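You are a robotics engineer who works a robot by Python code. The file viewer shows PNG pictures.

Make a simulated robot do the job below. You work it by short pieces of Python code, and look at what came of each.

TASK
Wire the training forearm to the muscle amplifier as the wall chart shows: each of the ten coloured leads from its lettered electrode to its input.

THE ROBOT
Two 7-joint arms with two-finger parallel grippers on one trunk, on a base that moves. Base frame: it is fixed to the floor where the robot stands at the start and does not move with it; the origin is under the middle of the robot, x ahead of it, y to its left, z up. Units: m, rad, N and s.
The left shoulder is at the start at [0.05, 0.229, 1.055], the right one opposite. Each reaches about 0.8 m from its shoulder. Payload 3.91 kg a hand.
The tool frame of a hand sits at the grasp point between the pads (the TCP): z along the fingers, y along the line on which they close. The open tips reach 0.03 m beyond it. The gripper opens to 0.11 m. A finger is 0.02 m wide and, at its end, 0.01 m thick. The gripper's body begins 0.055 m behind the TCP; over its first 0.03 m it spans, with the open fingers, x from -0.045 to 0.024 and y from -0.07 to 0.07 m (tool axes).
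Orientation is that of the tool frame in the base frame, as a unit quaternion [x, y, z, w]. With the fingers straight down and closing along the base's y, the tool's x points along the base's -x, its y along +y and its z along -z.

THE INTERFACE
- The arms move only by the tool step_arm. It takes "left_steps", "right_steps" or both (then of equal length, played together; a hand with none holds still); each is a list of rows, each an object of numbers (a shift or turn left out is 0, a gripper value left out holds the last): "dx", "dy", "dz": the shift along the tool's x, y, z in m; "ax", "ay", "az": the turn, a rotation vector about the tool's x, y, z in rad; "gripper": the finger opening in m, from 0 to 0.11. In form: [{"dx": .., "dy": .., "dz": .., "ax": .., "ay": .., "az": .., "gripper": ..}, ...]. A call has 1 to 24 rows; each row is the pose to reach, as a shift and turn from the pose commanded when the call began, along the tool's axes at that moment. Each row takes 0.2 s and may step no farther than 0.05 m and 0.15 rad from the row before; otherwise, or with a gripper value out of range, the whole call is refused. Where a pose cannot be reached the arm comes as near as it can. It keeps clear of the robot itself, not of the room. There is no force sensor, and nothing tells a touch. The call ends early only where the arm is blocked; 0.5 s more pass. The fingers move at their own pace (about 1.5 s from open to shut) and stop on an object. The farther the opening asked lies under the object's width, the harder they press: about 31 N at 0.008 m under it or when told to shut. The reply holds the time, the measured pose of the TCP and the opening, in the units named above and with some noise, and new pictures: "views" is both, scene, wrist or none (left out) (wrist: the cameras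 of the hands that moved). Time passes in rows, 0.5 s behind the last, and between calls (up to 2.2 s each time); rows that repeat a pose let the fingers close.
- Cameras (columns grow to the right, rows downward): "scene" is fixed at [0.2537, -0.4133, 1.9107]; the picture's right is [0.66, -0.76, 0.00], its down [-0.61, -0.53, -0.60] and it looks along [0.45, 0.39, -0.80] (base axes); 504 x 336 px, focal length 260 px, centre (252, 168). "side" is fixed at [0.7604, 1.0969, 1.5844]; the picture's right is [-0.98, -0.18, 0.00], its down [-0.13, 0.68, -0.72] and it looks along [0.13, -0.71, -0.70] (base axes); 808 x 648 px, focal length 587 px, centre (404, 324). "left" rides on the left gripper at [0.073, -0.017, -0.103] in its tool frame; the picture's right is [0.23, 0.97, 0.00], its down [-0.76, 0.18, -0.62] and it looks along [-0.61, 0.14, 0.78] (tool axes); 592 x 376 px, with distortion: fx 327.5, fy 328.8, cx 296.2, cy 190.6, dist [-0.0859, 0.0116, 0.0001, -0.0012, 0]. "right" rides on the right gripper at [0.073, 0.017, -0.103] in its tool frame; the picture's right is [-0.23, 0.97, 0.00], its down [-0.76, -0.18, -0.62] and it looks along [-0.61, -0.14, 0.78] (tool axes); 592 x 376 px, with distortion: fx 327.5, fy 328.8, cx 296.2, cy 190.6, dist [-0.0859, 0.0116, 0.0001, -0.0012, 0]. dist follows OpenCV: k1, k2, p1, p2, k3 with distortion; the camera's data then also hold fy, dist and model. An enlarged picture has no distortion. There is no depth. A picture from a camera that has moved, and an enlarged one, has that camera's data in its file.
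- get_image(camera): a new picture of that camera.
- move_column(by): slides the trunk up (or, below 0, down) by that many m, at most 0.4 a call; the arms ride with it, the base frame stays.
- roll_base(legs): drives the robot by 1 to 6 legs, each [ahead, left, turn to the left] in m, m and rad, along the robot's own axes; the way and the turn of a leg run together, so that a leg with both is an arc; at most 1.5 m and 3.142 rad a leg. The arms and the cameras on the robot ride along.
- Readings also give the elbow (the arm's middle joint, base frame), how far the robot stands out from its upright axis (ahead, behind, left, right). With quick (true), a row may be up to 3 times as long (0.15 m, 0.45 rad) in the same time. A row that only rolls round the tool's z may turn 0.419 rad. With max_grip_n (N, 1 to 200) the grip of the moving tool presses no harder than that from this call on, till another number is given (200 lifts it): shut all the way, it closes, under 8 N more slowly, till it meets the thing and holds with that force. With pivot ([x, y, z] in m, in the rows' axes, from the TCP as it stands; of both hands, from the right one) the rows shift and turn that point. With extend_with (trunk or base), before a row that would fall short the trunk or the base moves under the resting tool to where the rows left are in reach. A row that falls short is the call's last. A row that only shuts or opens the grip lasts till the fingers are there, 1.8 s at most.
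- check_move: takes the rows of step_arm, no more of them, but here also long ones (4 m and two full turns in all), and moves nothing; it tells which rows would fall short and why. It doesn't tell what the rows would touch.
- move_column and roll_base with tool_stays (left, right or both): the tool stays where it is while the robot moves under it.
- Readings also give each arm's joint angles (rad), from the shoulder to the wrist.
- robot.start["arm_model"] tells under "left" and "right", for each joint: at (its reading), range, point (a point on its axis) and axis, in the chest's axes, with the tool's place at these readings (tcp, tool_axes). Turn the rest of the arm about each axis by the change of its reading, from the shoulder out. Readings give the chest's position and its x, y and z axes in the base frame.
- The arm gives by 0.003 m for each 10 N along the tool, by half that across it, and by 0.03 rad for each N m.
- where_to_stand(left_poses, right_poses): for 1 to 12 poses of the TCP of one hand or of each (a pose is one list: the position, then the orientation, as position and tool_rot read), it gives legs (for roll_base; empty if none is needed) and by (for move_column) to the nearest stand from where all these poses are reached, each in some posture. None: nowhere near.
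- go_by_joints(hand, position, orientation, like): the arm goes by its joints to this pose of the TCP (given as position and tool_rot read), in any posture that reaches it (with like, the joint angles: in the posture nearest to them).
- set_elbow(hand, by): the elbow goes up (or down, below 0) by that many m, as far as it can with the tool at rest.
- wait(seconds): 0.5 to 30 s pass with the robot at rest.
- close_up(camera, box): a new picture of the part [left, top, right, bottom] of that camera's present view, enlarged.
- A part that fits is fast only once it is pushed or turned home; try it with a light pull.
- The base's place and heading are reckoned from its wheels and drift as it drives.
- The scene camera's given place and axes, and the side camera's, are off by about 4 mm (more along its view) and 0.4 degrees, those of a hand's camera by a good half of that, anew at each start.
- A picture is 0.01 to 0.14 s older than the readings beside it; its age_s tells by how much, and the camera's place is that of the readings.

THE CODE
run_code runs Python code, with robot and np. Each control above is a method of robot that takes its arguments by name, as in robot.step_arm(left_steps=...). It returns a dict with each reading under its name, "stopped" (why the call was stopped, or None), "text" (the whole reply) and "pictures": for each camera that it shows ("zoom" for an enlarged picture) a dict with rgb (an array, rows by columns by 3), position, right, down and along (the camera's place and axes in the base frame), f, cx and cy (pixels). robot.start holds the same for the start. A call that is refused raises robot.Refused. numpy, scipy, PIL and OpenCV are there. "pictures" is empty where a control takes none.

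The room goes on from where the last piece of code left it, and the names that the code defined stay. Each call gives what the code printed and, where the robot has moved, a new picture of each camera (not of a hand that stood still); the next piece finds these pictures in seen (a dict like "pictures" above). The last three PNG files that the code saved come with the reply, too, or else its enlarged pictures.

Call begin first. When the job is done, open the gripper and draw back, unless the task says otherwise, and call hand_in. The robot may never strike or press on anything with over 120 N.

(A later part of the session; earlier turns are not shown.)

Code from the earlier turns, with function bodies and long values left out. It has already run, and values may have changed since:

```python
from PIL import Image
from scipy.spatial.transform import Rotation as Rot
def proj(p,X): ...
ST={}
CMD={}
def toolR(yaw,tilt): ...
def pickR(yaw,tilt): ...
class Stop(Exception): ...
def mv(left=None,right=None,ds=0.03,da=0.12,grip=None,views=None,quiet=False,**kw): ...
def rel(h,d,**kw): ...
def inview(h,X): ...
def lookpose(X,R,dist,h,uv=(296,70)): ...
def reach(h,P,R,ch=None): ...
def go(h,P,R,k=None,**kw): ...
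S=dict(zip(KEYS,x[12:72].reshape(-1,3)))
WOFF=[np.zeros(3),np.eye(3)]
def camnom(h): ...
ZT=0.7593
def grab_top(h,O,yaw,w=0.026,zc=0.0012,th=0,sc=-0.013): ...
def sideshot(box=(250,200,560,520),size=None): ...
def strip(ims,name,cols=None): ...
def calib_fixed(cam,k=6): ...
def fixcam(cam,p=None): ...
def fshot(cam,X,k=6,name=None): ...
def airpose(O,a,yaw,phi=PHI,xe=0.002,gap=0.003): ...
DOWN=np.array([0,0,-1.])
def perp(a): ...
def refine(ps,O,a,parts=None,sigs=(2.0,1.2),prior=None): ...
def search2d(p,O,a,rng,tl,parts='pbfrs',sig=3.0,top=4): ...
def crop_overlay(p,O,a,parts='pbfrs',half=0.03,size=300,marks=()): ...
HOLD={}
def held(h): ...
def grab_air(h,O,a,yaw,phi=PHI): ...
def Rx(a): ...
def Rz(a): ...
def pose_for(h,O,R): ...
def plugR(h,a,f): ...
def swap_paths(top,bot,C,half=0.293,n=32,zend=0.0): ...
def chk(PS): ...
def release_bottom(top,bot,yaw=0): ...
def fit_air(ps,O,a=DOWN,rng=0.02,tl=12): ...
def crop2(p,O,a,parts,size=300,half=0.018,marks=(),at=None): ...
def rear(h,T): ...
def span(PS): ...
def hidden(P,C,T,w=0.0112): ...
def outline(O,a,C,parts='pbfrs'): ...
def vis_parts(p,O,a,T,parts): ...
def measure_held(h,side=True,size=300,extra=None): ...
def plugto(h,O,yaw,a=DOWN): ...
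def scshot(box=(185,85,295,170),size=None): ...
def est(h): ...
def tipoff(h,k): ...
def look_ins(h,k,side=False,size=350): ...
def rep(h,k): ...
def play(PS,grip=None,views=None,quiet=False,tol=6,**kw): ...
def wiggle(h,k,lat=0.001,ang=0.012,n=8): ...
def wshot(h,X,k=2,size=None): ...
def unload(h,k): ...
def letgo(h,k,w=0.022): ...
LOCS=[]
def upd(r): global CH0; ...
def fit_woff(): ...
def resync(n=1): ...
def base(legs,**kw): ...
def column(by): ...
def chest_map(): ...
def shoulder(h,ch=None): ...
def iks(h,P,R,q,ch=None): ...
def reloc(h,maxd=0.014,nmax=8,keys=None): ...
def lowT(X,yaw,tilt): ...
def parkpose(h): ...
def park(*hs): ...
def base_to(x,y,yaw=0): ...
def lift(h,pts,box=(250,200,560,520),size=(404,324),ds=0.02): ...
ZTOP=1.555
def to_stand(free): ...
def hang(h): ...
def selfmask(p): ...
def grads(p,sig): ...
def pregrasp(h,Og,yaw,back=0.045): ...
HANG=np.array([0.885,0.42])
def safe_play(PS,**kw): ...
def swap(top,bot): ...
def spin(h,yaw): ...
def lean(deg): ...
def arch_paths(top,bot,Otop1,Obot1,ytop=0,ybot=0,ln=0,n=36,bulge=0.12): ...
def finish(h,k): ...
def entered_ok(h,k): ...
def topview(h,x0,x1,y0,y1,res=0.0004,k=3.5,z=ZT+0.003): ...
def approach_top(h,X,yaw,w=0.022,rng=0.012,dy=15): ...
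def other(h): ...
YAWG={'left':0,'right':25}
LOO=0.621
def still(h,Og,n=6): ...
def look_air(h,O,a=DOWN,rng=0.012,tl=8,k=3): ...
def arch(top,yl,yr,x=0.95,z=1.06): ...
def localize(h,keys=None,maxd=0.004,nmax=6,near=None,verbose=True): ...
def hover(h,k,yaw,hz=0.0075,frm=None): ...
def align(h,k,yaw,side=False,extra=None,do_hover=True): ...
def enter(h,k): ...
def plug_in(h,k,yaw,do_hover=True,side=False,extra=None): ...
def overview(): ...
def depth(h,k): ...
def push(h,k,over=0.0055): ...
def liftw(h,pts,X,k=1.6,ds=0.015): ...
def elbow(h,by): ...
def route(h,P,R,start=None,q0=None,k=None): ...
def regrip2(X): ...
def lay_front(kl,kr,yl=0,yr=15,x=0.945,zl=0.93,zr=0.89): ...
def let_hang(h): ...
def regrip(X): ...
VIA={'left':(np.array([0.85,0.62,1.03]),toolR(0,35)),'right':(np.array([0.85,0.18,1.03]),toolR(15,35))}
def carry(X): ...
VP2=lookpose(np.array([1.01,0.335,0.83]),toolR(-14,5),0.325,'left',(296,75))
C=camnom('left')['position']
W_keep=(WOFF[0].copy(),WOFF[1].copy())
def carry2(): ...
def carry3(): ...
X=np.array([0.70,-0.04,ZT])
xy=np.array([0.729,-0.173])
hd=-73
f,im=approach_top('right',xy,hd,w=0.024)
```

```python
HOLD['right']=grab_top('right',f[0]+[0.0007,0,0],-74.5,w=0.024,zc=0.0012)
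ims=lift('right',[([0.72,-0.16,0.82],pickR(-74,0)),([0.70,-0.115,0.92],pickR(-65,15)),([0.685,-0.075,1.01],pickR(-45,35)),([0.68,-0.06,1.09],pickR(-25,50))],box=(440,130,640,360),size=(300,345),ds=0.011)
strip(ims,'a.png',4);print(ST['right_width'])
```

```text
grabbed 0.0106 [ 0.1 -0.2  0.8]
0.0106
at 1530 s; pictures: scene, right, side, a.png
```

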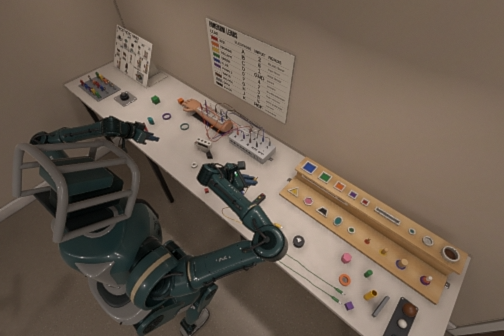

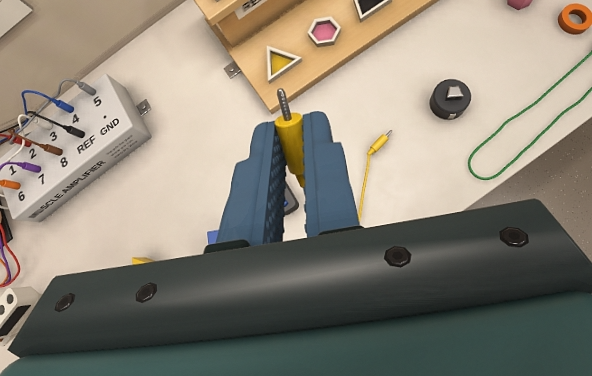

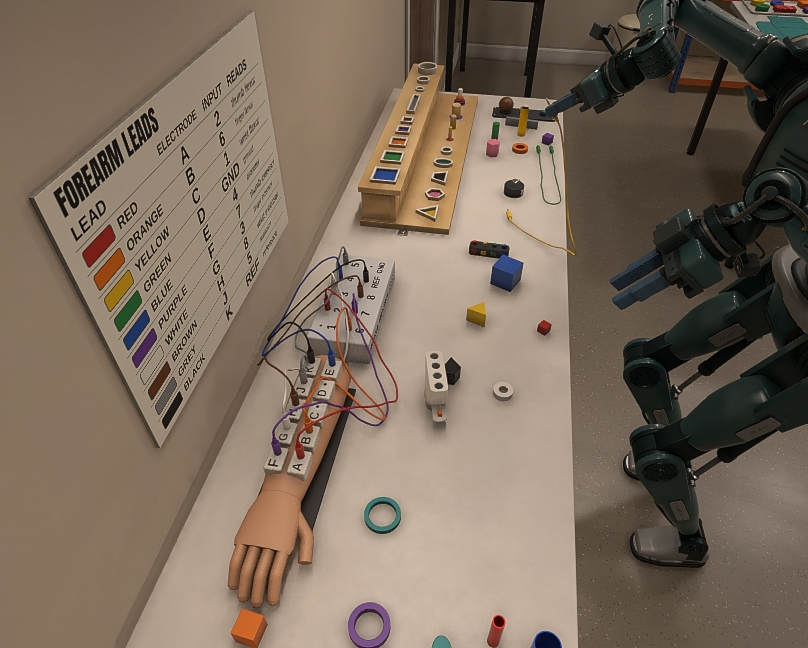

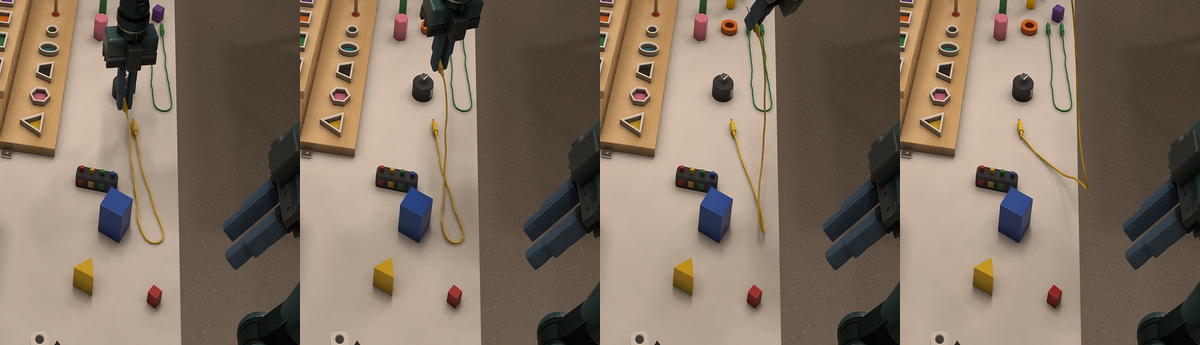

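```python
ims=lift('right',[([0.695,-0.09,1.18],pickR(0,58)),([0.705,-0.12,1.26],pickR(0,65)),([0.715,-0.13,1.31],pickR(0,72)),([0.715,-0.13,1.36],pickR(0,80)),([0.72,-0.13,1.45],pickR(0,90))],box=(440,130,640,360),size=(260,300),ds=0.009)
strip(ims,'c.png');carry2()
```

```text
base [0.4073, 0.3975, -0.037] [0.4078, 0.3975, 1.1532]
left reloc ['D', '1', 'C', 'GND'] [-2.4  3.4  0.2  0.3  0.8  5.2] res 6.4
left reloc ['D', '1', 'C', 'GND'] [-0.1  0.2  0.4  1.2  0.  -0.7] res 0.5
at 1560 s; pictures: scene, right, left, side, c.png
```

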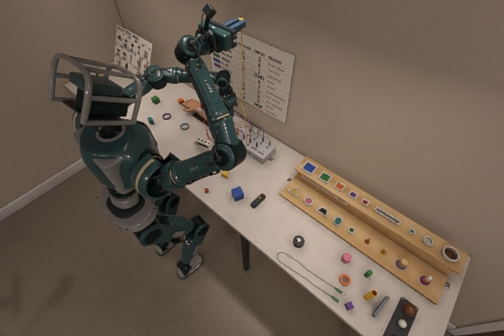

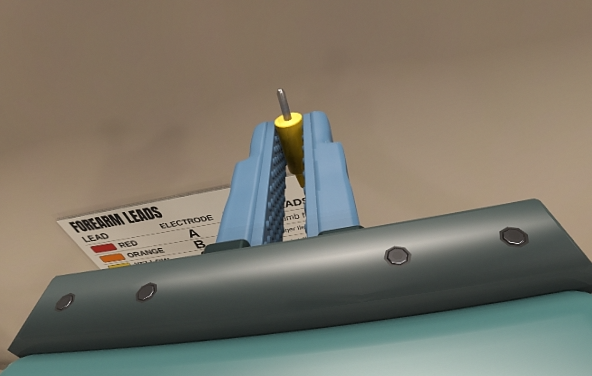

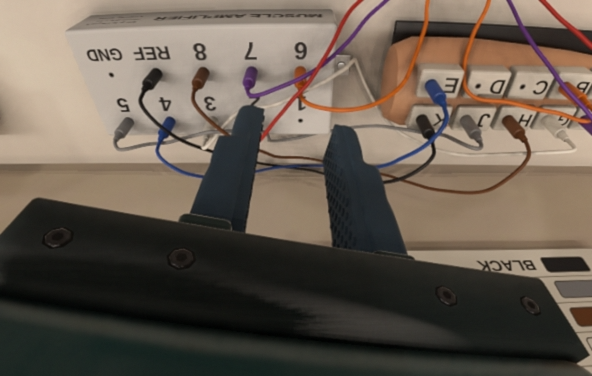

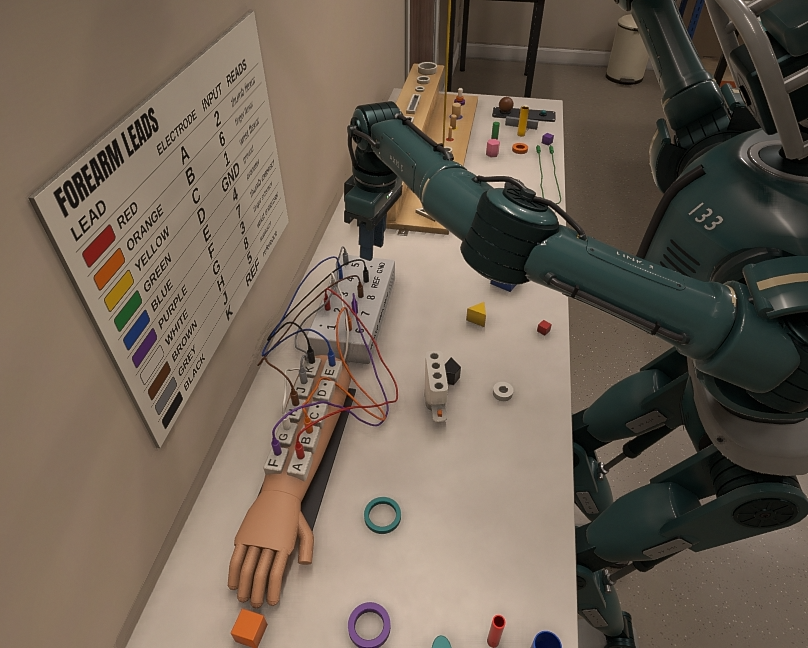

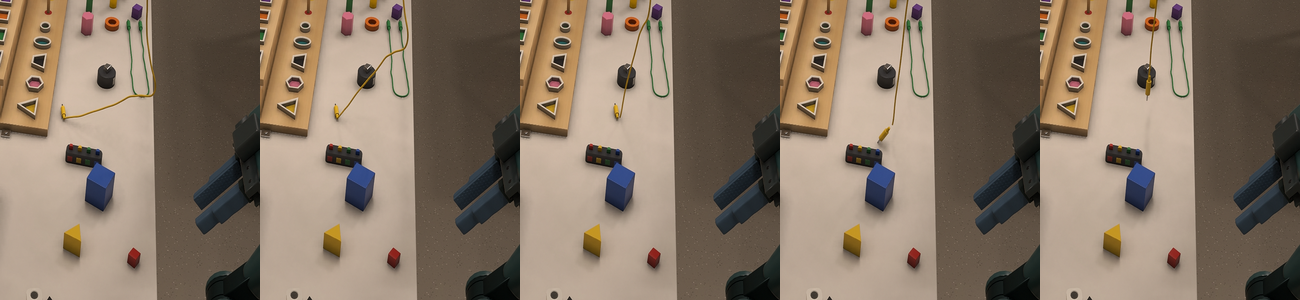

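```python
carry3();ims=regrip('right');print(ST['left_width'],ST['right_width'])
ims+=arch('left',S['C'][1]+0.02,S['1'][1]-0.06);strip(ims,'a.png')
```

```text
air [0.8859 0.4219 0.9354] [ 0.007  0.002 -1.   ] score 0.82 0.93
air [0.8859 0.4219 0.9354] [ 0.007  0.001 -1.   ] score 0.82 0.93
clear {}
before closing [ 6.2  0.4 36.2] [ 0.639 -0.004  0.769]
width 0.0106
left held [ 6.8 -0.1 36.5] [0.634 0.    0.774] tip moved [-0.2 -0.1 -0.6] score 0.74 [33]
right elbow [0.7223, 0.1297, 1.0113] [ 1.11  0.16 -1.91  1.96 -0.52 -1.92  1.74] [-0.3  0.5 -1.6]
air [0.8859 0.4162 0.9369] [-0.024 -0.014 -1.   ] score 0.85 0.94
air [0.8859 0.4162 0.9368] [-0.024 -0.014 -1.   ] score 0.85 0.94
clear {}
before closing [ 7.2 -0.6 37. ] [0.646 0.003 0.763]
width 0.0106
right held [ 6.7  0.3 37.1] [0.646 0.002 0.764] tip moved [0.3 0.5 0.3] score 0.84 [35, 45]
0.0105 0.0106
left held [ 6.2  0.2 37. ] [0.64  0.014 0.768] tip moved [0.3 0.8 0.1] score 0.73 [34, 36]
at 1627 s; pictures: scene, right, left, side, a.png
```

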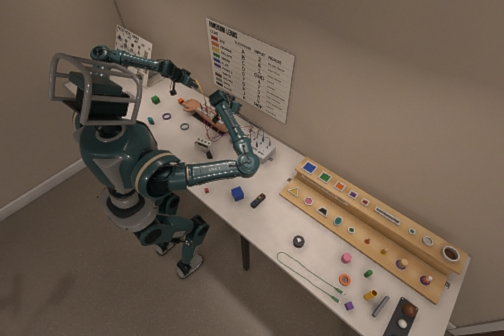

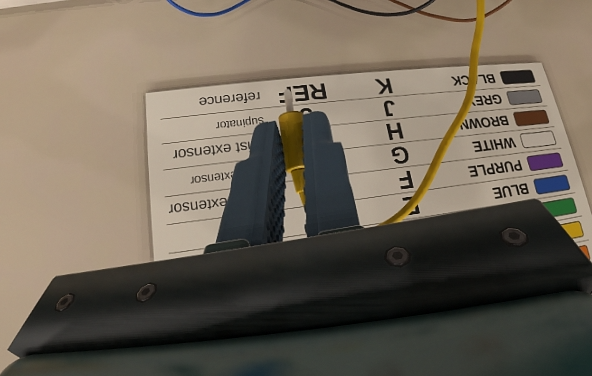

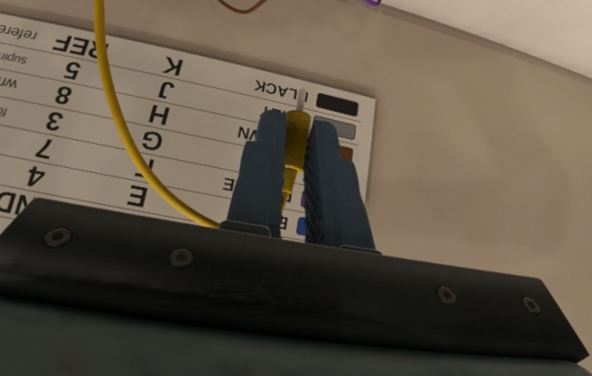

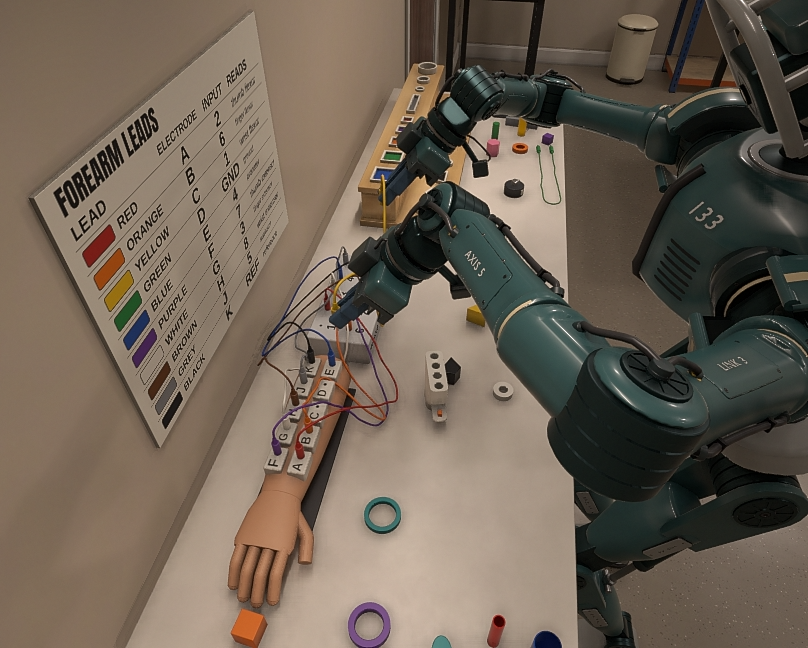

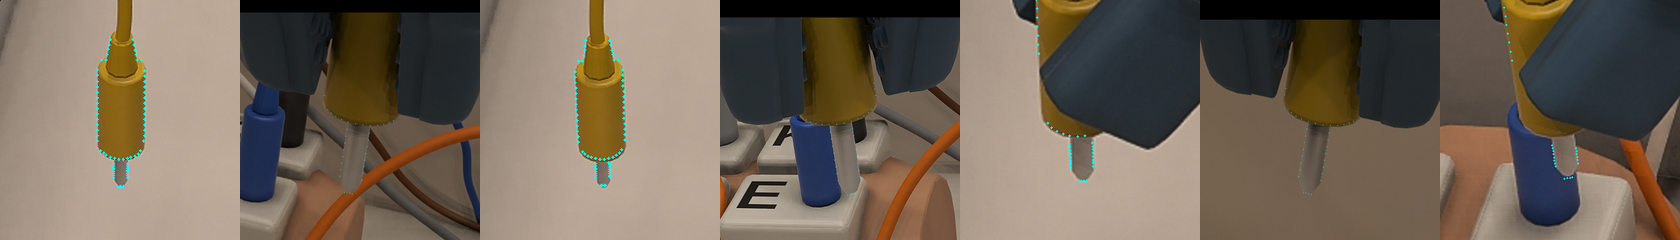

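```python
def lean(h,O,yaw,deg):
    P,R=plugto(h,O,yaw);Q=Rot.from_rotvec([0,np.radians(deg),0]).as_matrix();O=np.array(O,float);return O+Q@(P-O),Q@R
ims=[]
mv(left=plugto('left',[0.95,0.675,1.05],0),right=plugto('right',[0.95,0.195,1.05],5),ds=0.015,quiet=True);ims.append(sideshot((230,130,500,460),(360,440)))
mv(left=lean('left',[0.95,0.675,1.04],0,28),right=lean('right',[0.95,0.195,1.04],5,28),ds=0.015,quiet=True);upd(robot.wait(seconds=1));ims.append(sideshot((230,130,500,460),(360,440)))
mv(left=lean('left',[0.95,0.58,1.04],0,28),right=lean('right',[0.95,0.29,1.04],10,28),ds=0.012,quiet=True);ims.append(sideshot((230,130,500,460),(360,440)))
mv(left=plugto('left',[0.97,0.57,1.05],0),right=plugto('right',[0.97,0.30,1.05],15),ds=0.012,quiet=True);upd(robot.wait(seconds=1));ims.append(sideshot((230,130,500,460),(360,440)))
strip(ims,'a.png')
```

```text
at 1636 s; pictures: scene, right, left, side, a.png
```

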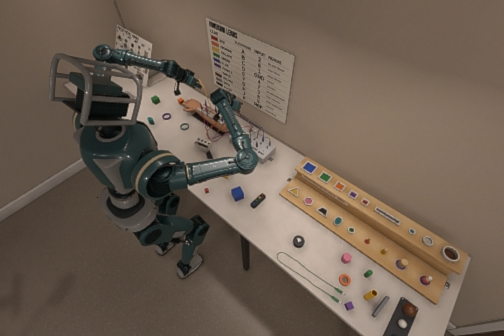

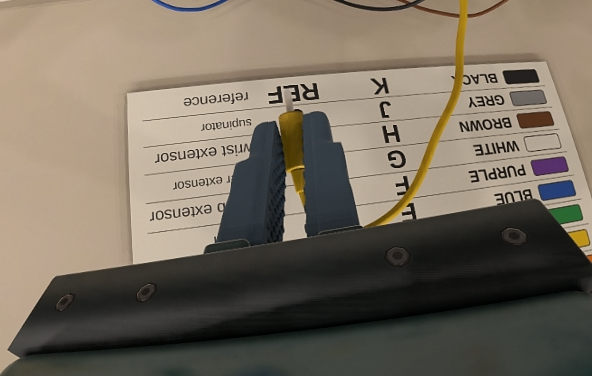

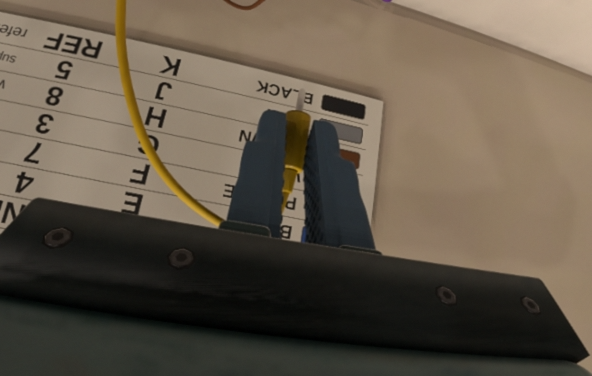

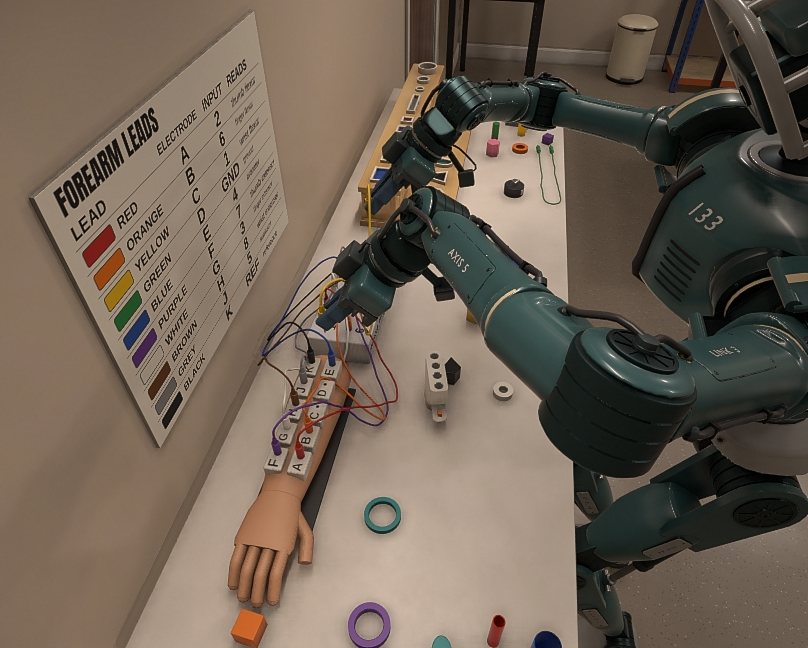

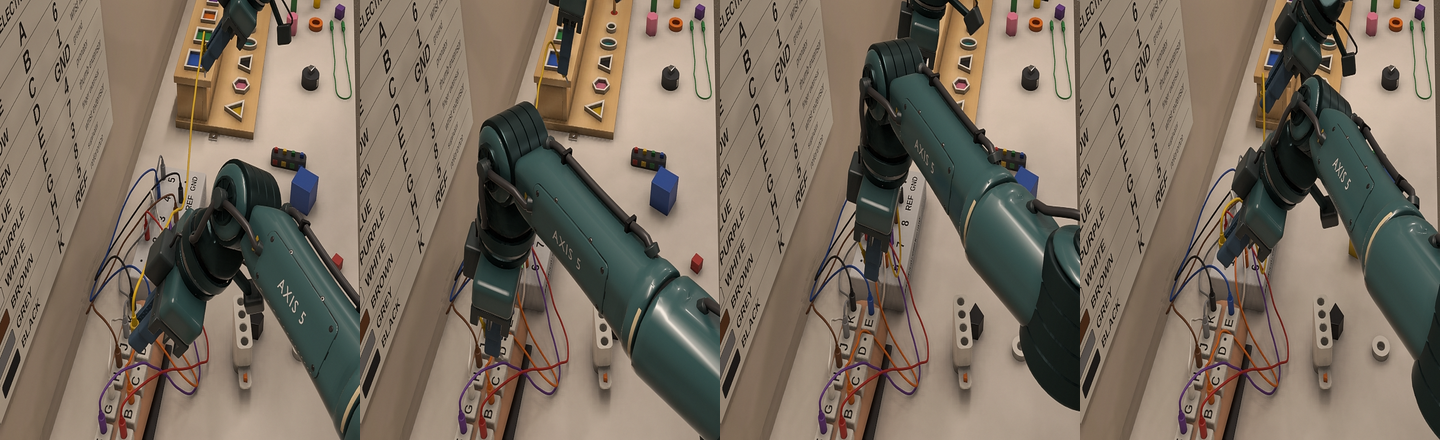

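```python
ims=[];bx=(220,190,440,460);sz=(360,440)
mv(left=plugto('left',[1.0,0.585,1.09],-5),right=plugto('right',[1.0,0.29,1.09],15),ds=0.015,quiet=True)
mv(left=plugto('left',[1.105,0.585,1.08],-5),right=plugto('right',[1.105,0.29,1.08],15),ds=0.012,quiet=True);upd(robot.wait(seconds=1));ims.append(sideshot(bx,sz))
mv(left=plugto('left',[1.105,0.585,0.98],-5),right=plugto('right',[1.105,0.29,0.98],15),ds=0.01,quiet=True);ims.append(sideshot(bx,sz))
mv(left=plugto('left',[1.06,0.57,0.95],-5),right=plugto('right',[1.09,0.30,0.94],15),ds=0.01,quiet=True);ims.append(sideshot(bx,sz))
mv(left=plugto('left',[1.01,0.556,0.94],-5),ds=0.01,quiet=True);ims.append(sideshot(bx,sz))
strip(ims,'a.png')
```

```text
at 1647 s; pictures: scene, right, left, side, a.png
```

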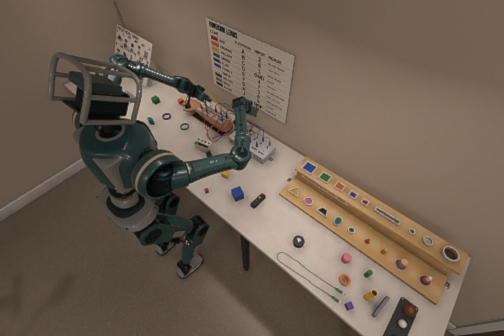

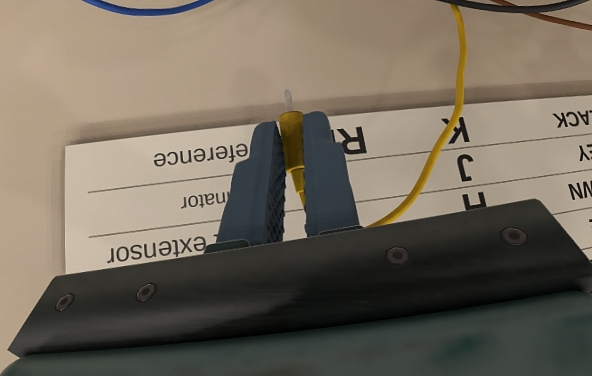

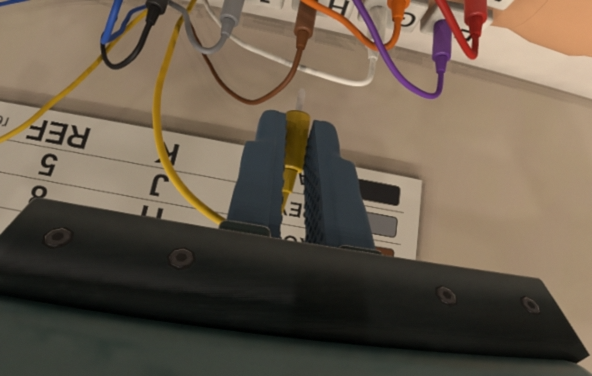

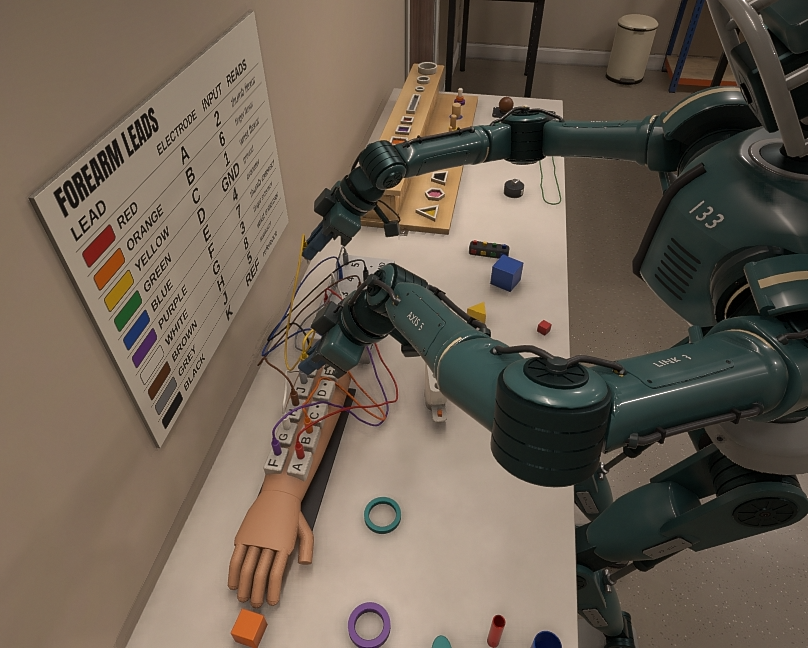

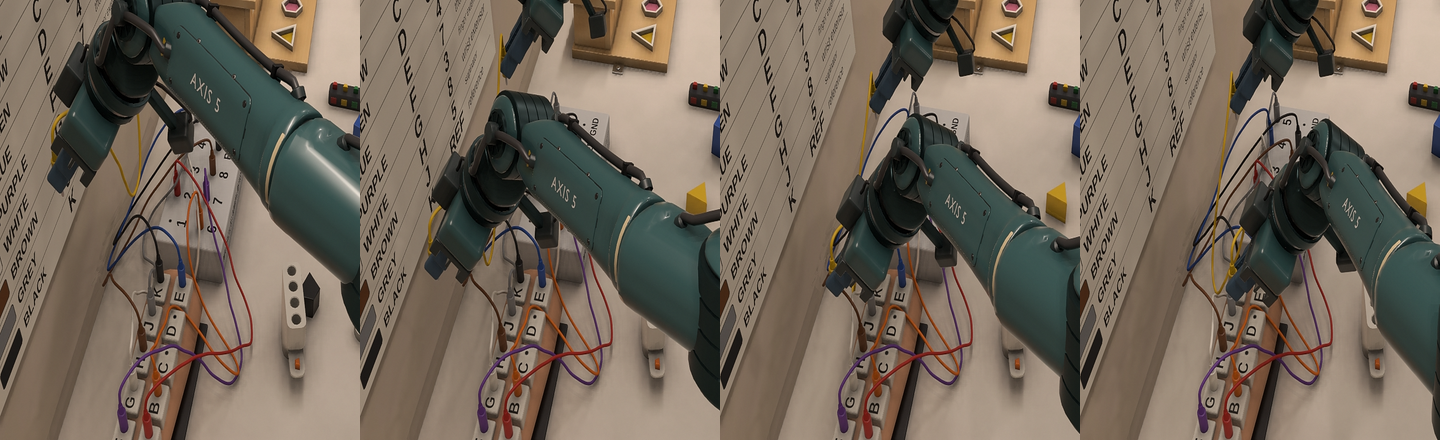

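```python
mv(left=plugto('left',[1.002,S['C'][1],0.895],-3),ds=0.008,quiet=True)
ims=[wshot('left',S['C']+[0,0,0.03],1.8,(700,445))]
mv(left=plugto('left',[1.002,S['C'][1],0.873],-3),ds=0.005,quiet=True)
ims.append(wshot('left',S['C']+[0,0,0.02],1.8,(700,445)));strip(ims,'a.png')
```

```text
at 1650 s; pictures: scene, left, side, a.png
```

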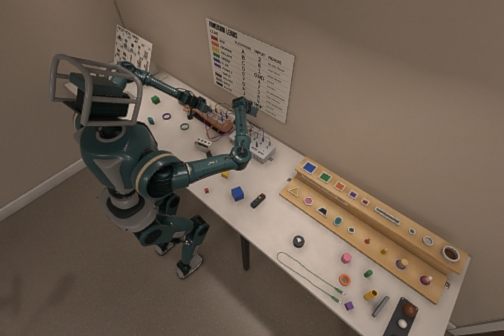

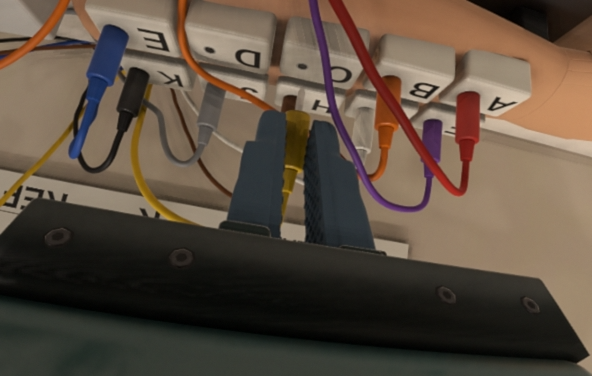

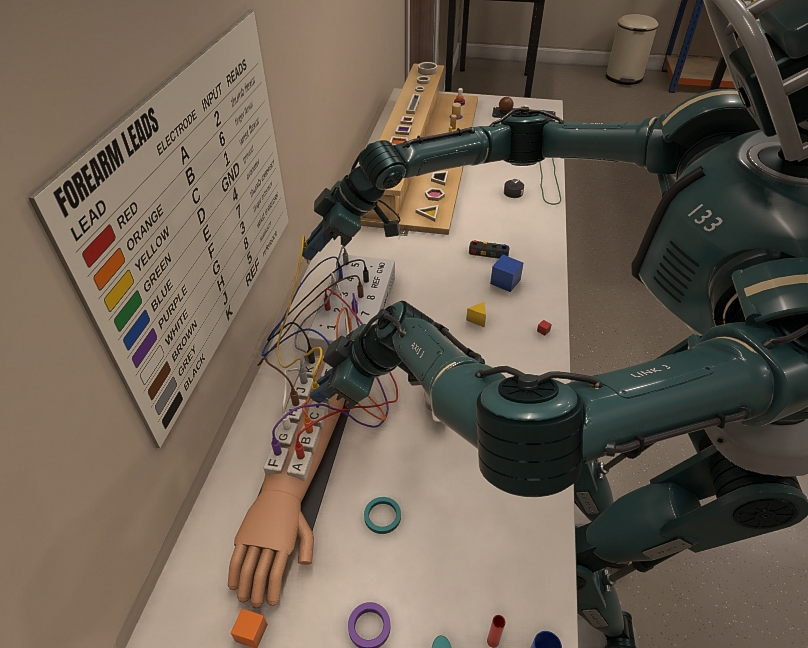

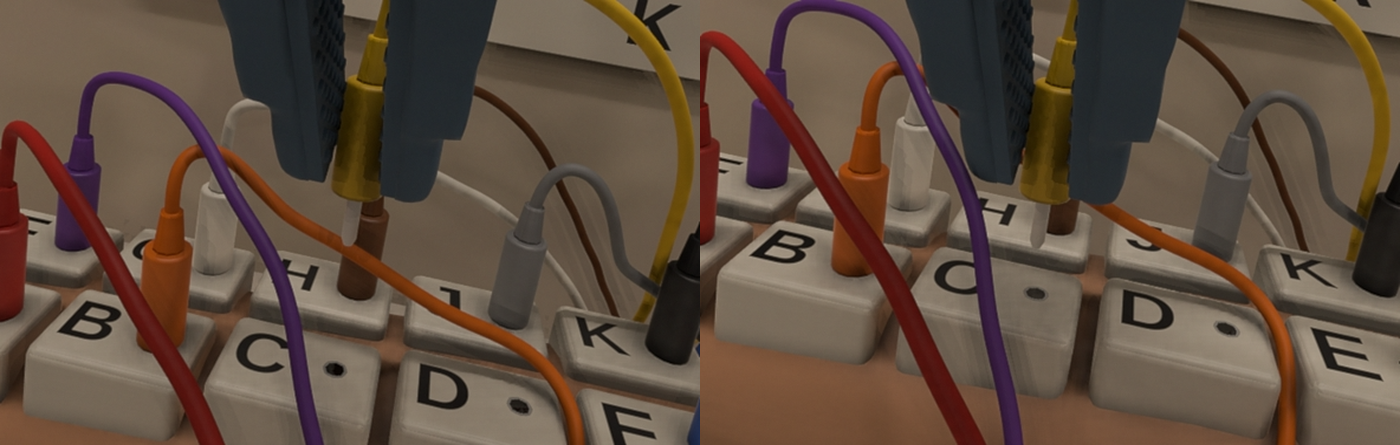

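```python
ims=align('left','C',-3,do_hover=False)
ims+=enter('left','C');print(entered_ok('left','C'));ims.append(wshot('left',S['C']+[0,0,0.015],2.5,(472,300)));strip(ims,'a.png')
```

```text
left loc ['C', 'D'] [-0.5  0.7  0.3  0.8  0.1 -0.4] res 0.6
left held [ 6.3 -0.1 37. ] [0.633 0.015 0.774] tip moved [ 0.1 -0.3 -0.1] score 0.79 [33]
off [[0.5, -0.0, 8.4], [-0.0, -0.5, 5.6]] [0.3 0.3 1.6]
entered [ 0.71  0.21 -1.8 ]
after circling [-0.06  0.02 -2.89]
True
at 1658 s; pictures: scene, left, side, a.png
```

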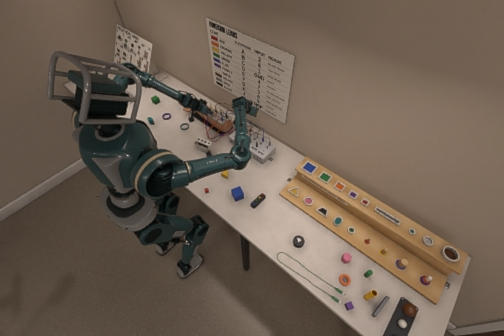

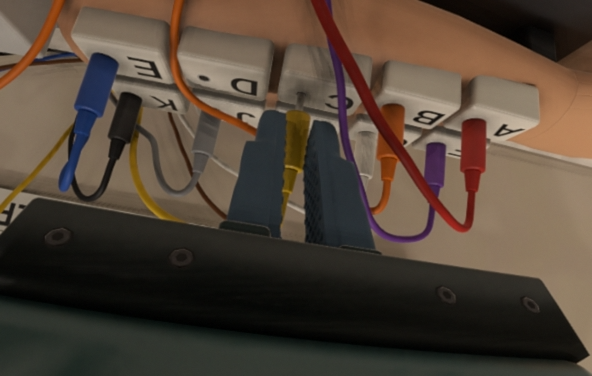

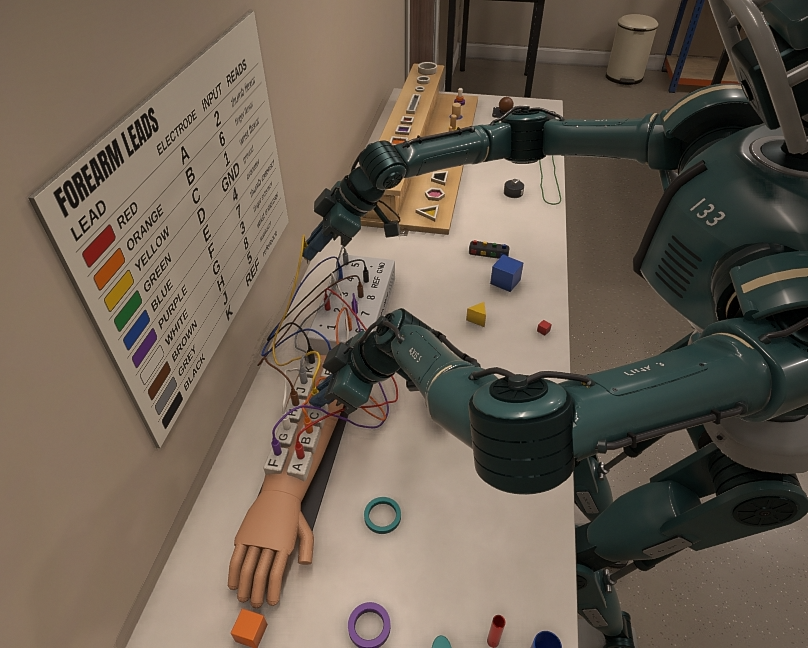

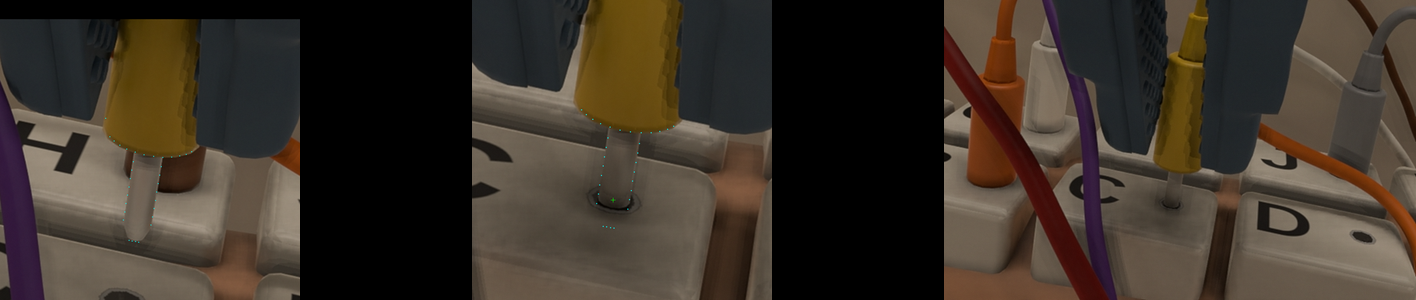

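```python
ims=finish('left','C');strip(ims,'a.png')
go('left',[0.90,0.58,1.04],toolR(-10,30),quiet=True)
mv(right=plugto('right',[1.06,S['1'][1]-0.005,0.93],15),ds=0.01,quiet=True)
mv(right=plugto('right',[1.055,S['1'][1],0.895],12),ds=0.008,quiet=True)
strip([Image.fromarray(fshot('side',S['1']+[0,0,0.03],6)['rgb']).resize((555,445)),wshot('right',S['1']+[0,0,0.04],1.6,(700,445))],'c.png')
```

```text
push 0.0055 [  0.59  -0.22 -14.51] -14.21 1
light pull [ -0.49   0.05 -13.97]
at 1672 s; pictures: scene, right, left, side, a.png, c.png
```

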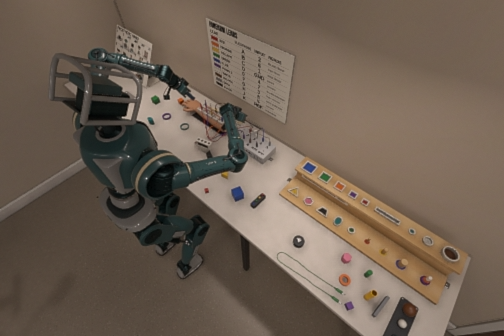

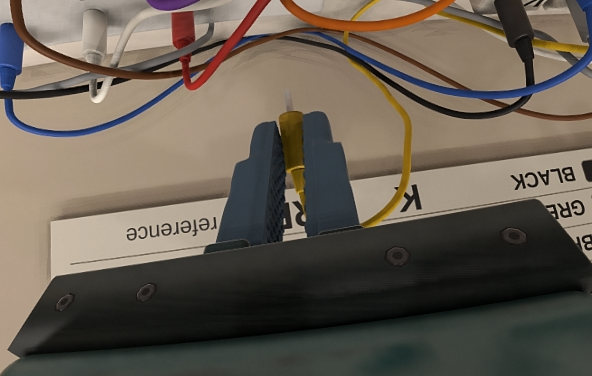

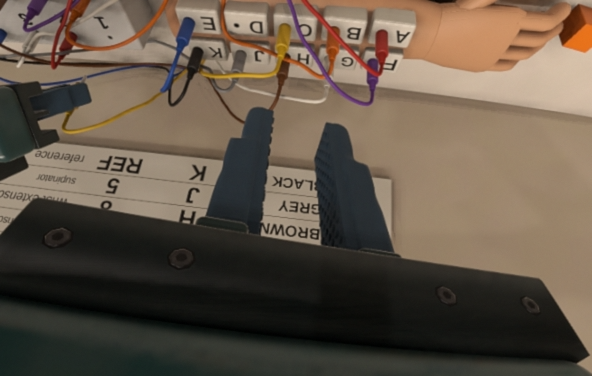

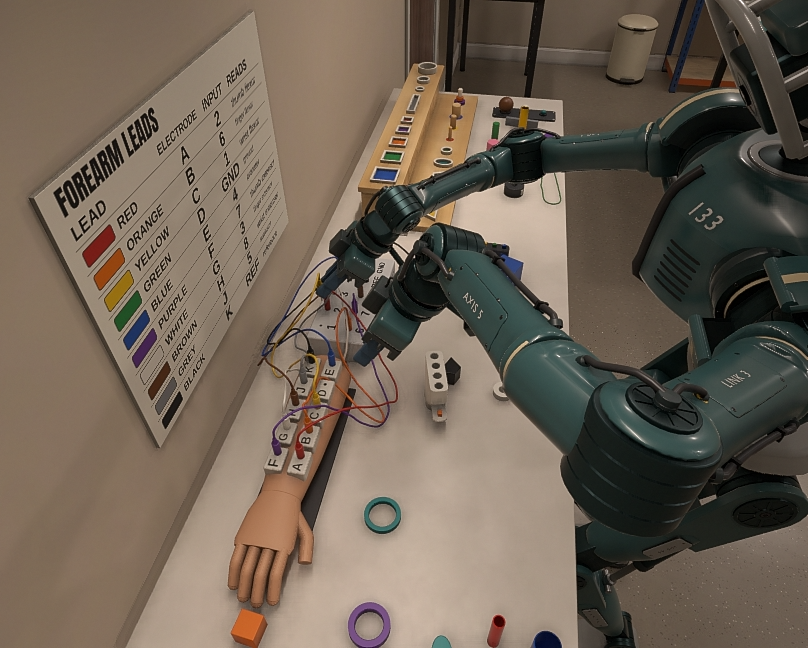

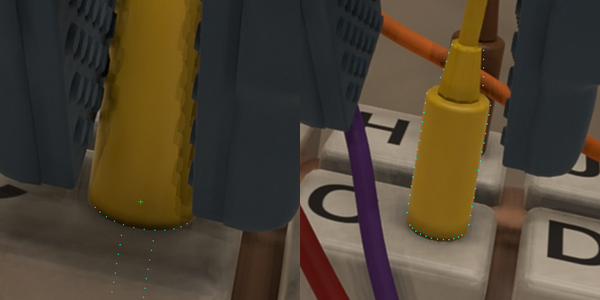

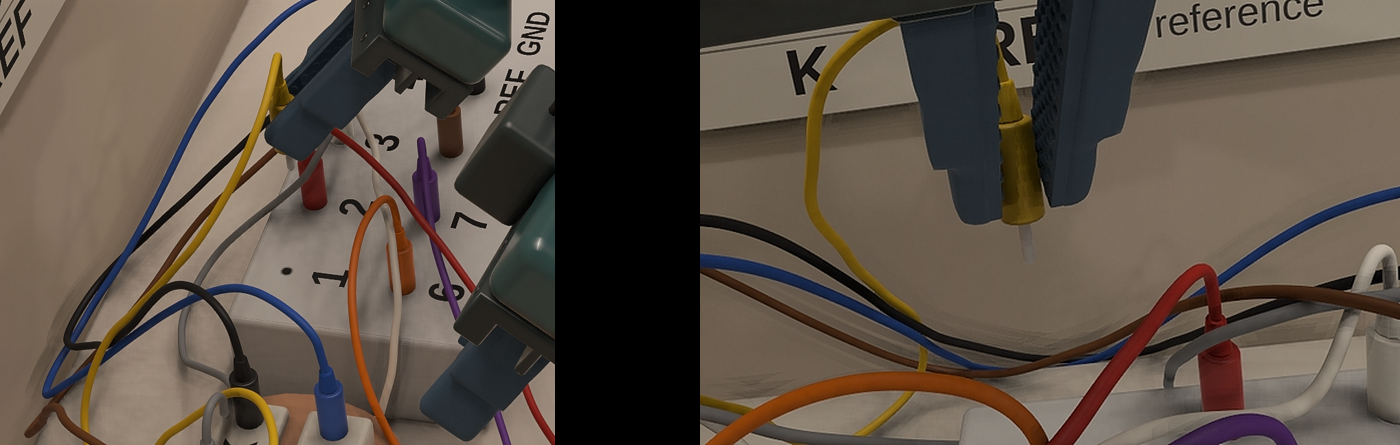

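```python
park('left')
mv(right=plugto('right',[1.058,S['1'][1]-0.002,0.86],22),ds=0.006,quiet=True)
ims=[wshot('right',S['1']+[0,0,0.025],1.8,(700,445))]
mv(right=plugto('right',[1.062,S['1'][1]-0.001,0.841],22),ds=0.005,quiet=True)
ims.append(wshot('right',S['1']+[0,0,0.02],1.8,(700,445)));strip(ims,'a.png')
```

```text
at 1677 s; pictures: scene, right, left, side, a.png
```

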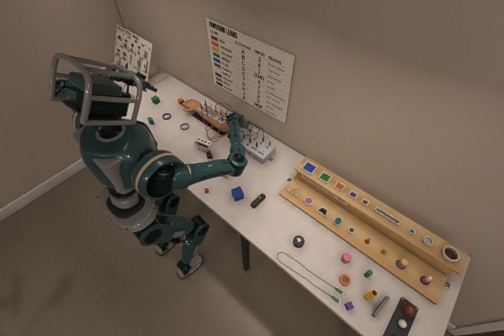

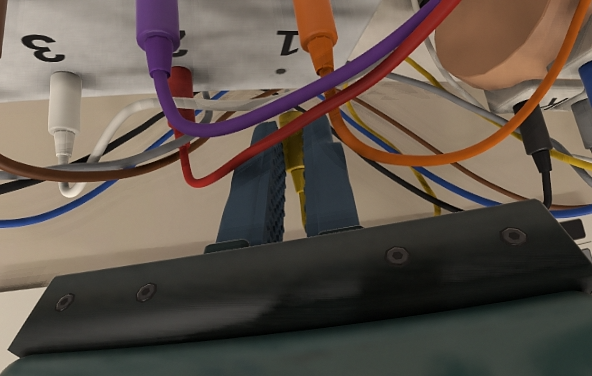

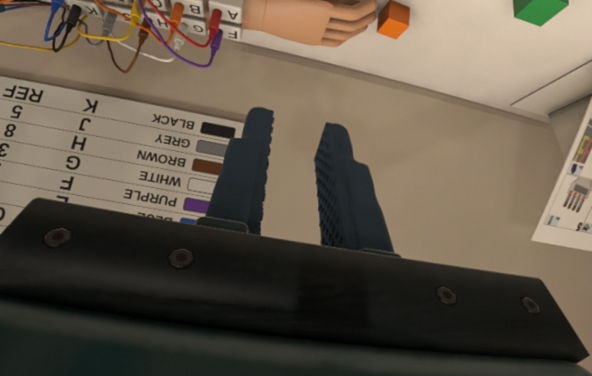

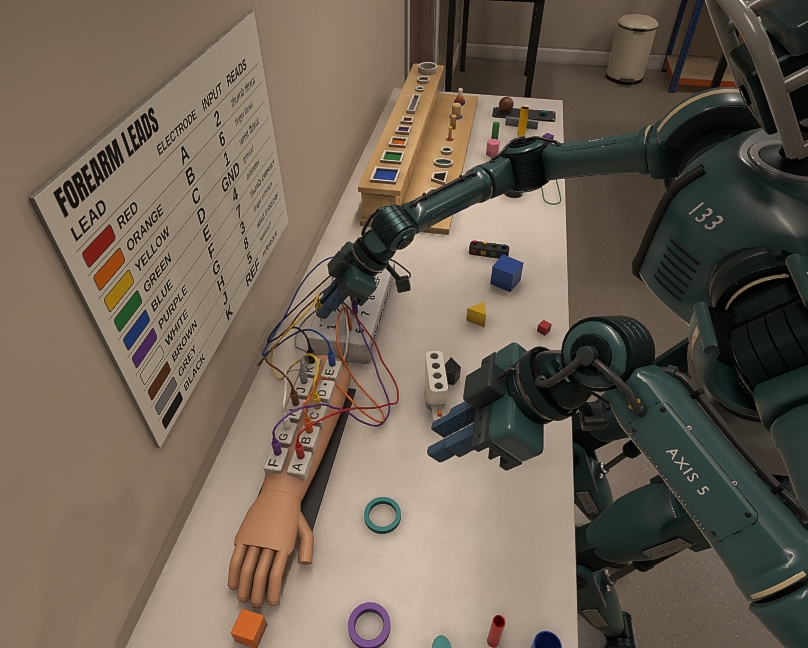

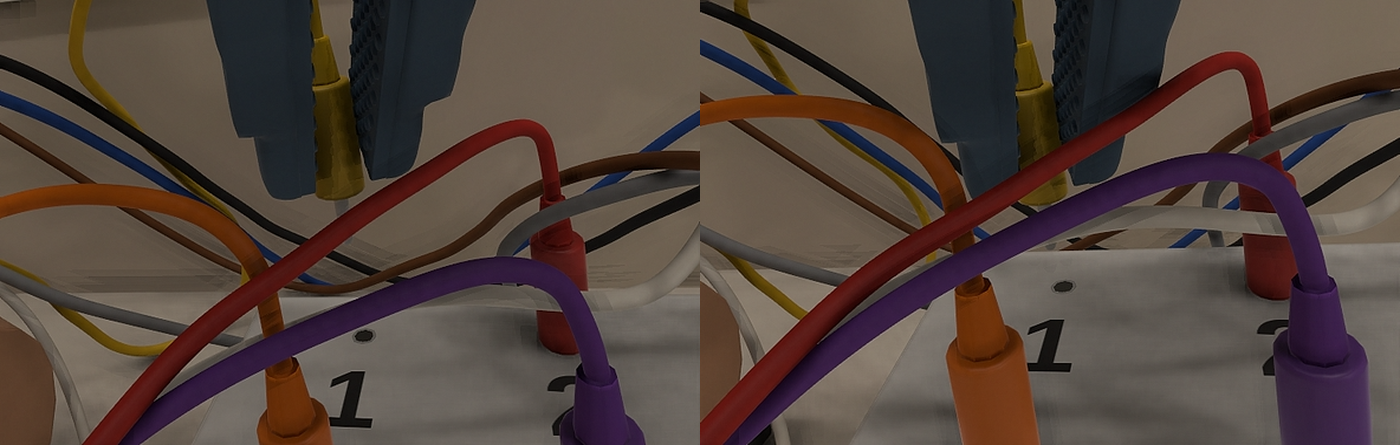

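```python
mv(right=plugto('right',[1.058,S['1'][1]-0.002,0.885],22),ds=0.008,quiet=True)
ims=measure_held('right',side=True)
def align2(h,k,yaw):
    hover(h,k,yaw,frm=1);print(localize(h,near=S[k]));out=[]
    for zt in(5,2.5):
        d=tipoff(h,k);out.append(d.round(1).tolist())
        rel(h,-np.array([d[0]*0.9,d[1]*0.9,max(2.0,d[2]-zt)])/1000,quiet=True);n=localize(h,near=S[k],verbose=False)
    print('off',out,tipoff(h,k).round(1),n)
align2('right','1',22)
ims+=look_ins('right','1',side=True,size=300);strip(ims,'a.png')
```

```text
right held [ 6.7  0.2 37.1] [0.645 0.002 0.764] tip moved [ 0.1 -0.1 -0.1] score 0.75 [37, 40]
right loc ['1'] [-0.5  0.6 -0.9  0.1  0.2  0.1] res 0.1
1
off [[-0.6, 1.0, 6.3], [-0.1, 0.5, 4.7]] [ 0.3 -0.3  2.8] 1
at 1681 s; pictures: scene, right, side, a.png
```

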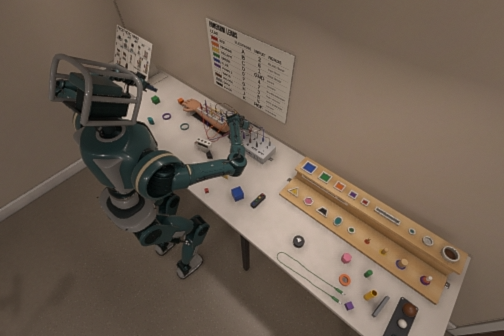

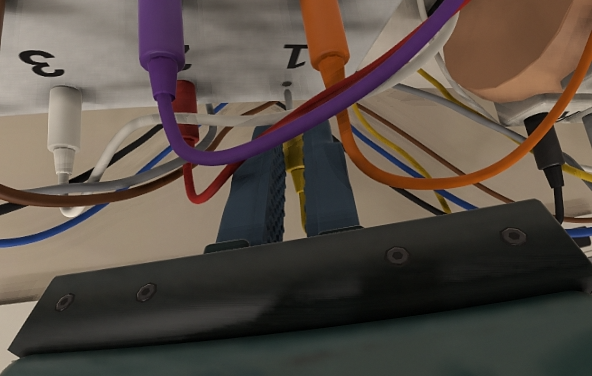

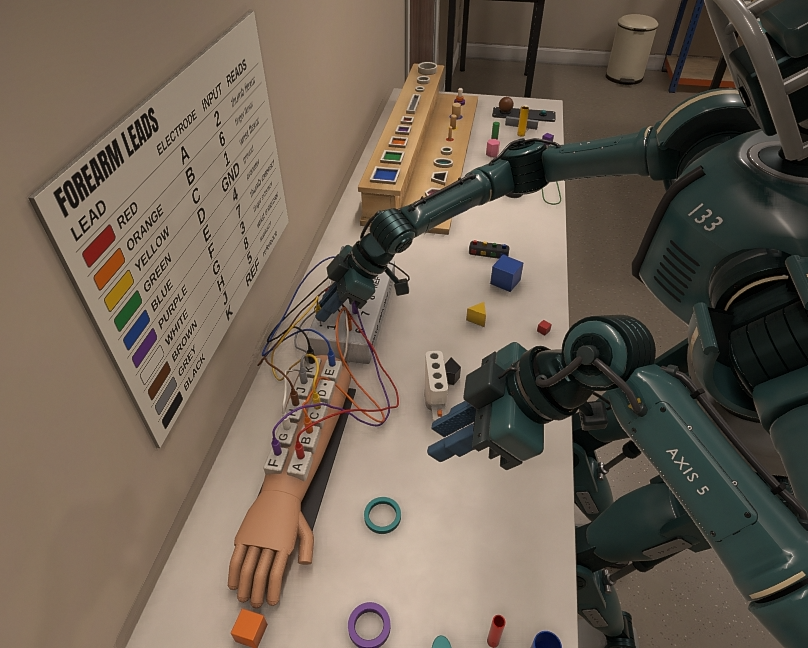

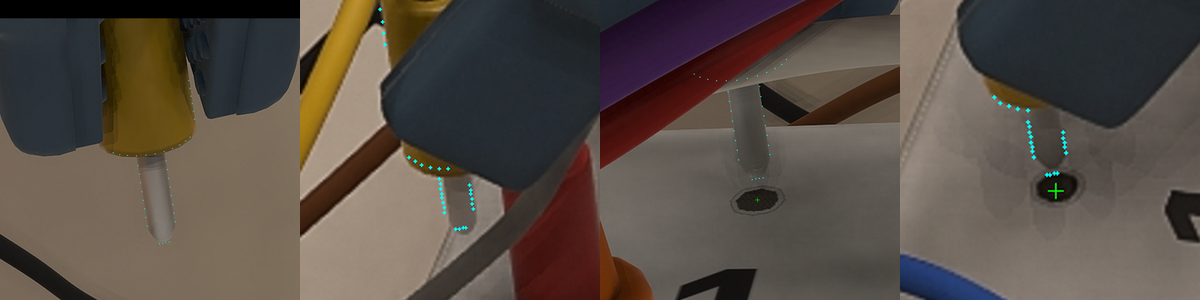

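```python
ims=enter('right','1');print(entered_ok('right','1'))
ims+=look_ins('right','1',side=True,size=300)[1:];ims.append(wshot('right',S['1']+[0,0,0.015],2,(472,300)));strip(ims,'a.png')
```

```text
no holes seen
entered [ 0.36 -0.14 -2.24]
True
at 1683 s; pictures: scene, right, side, a.png
```

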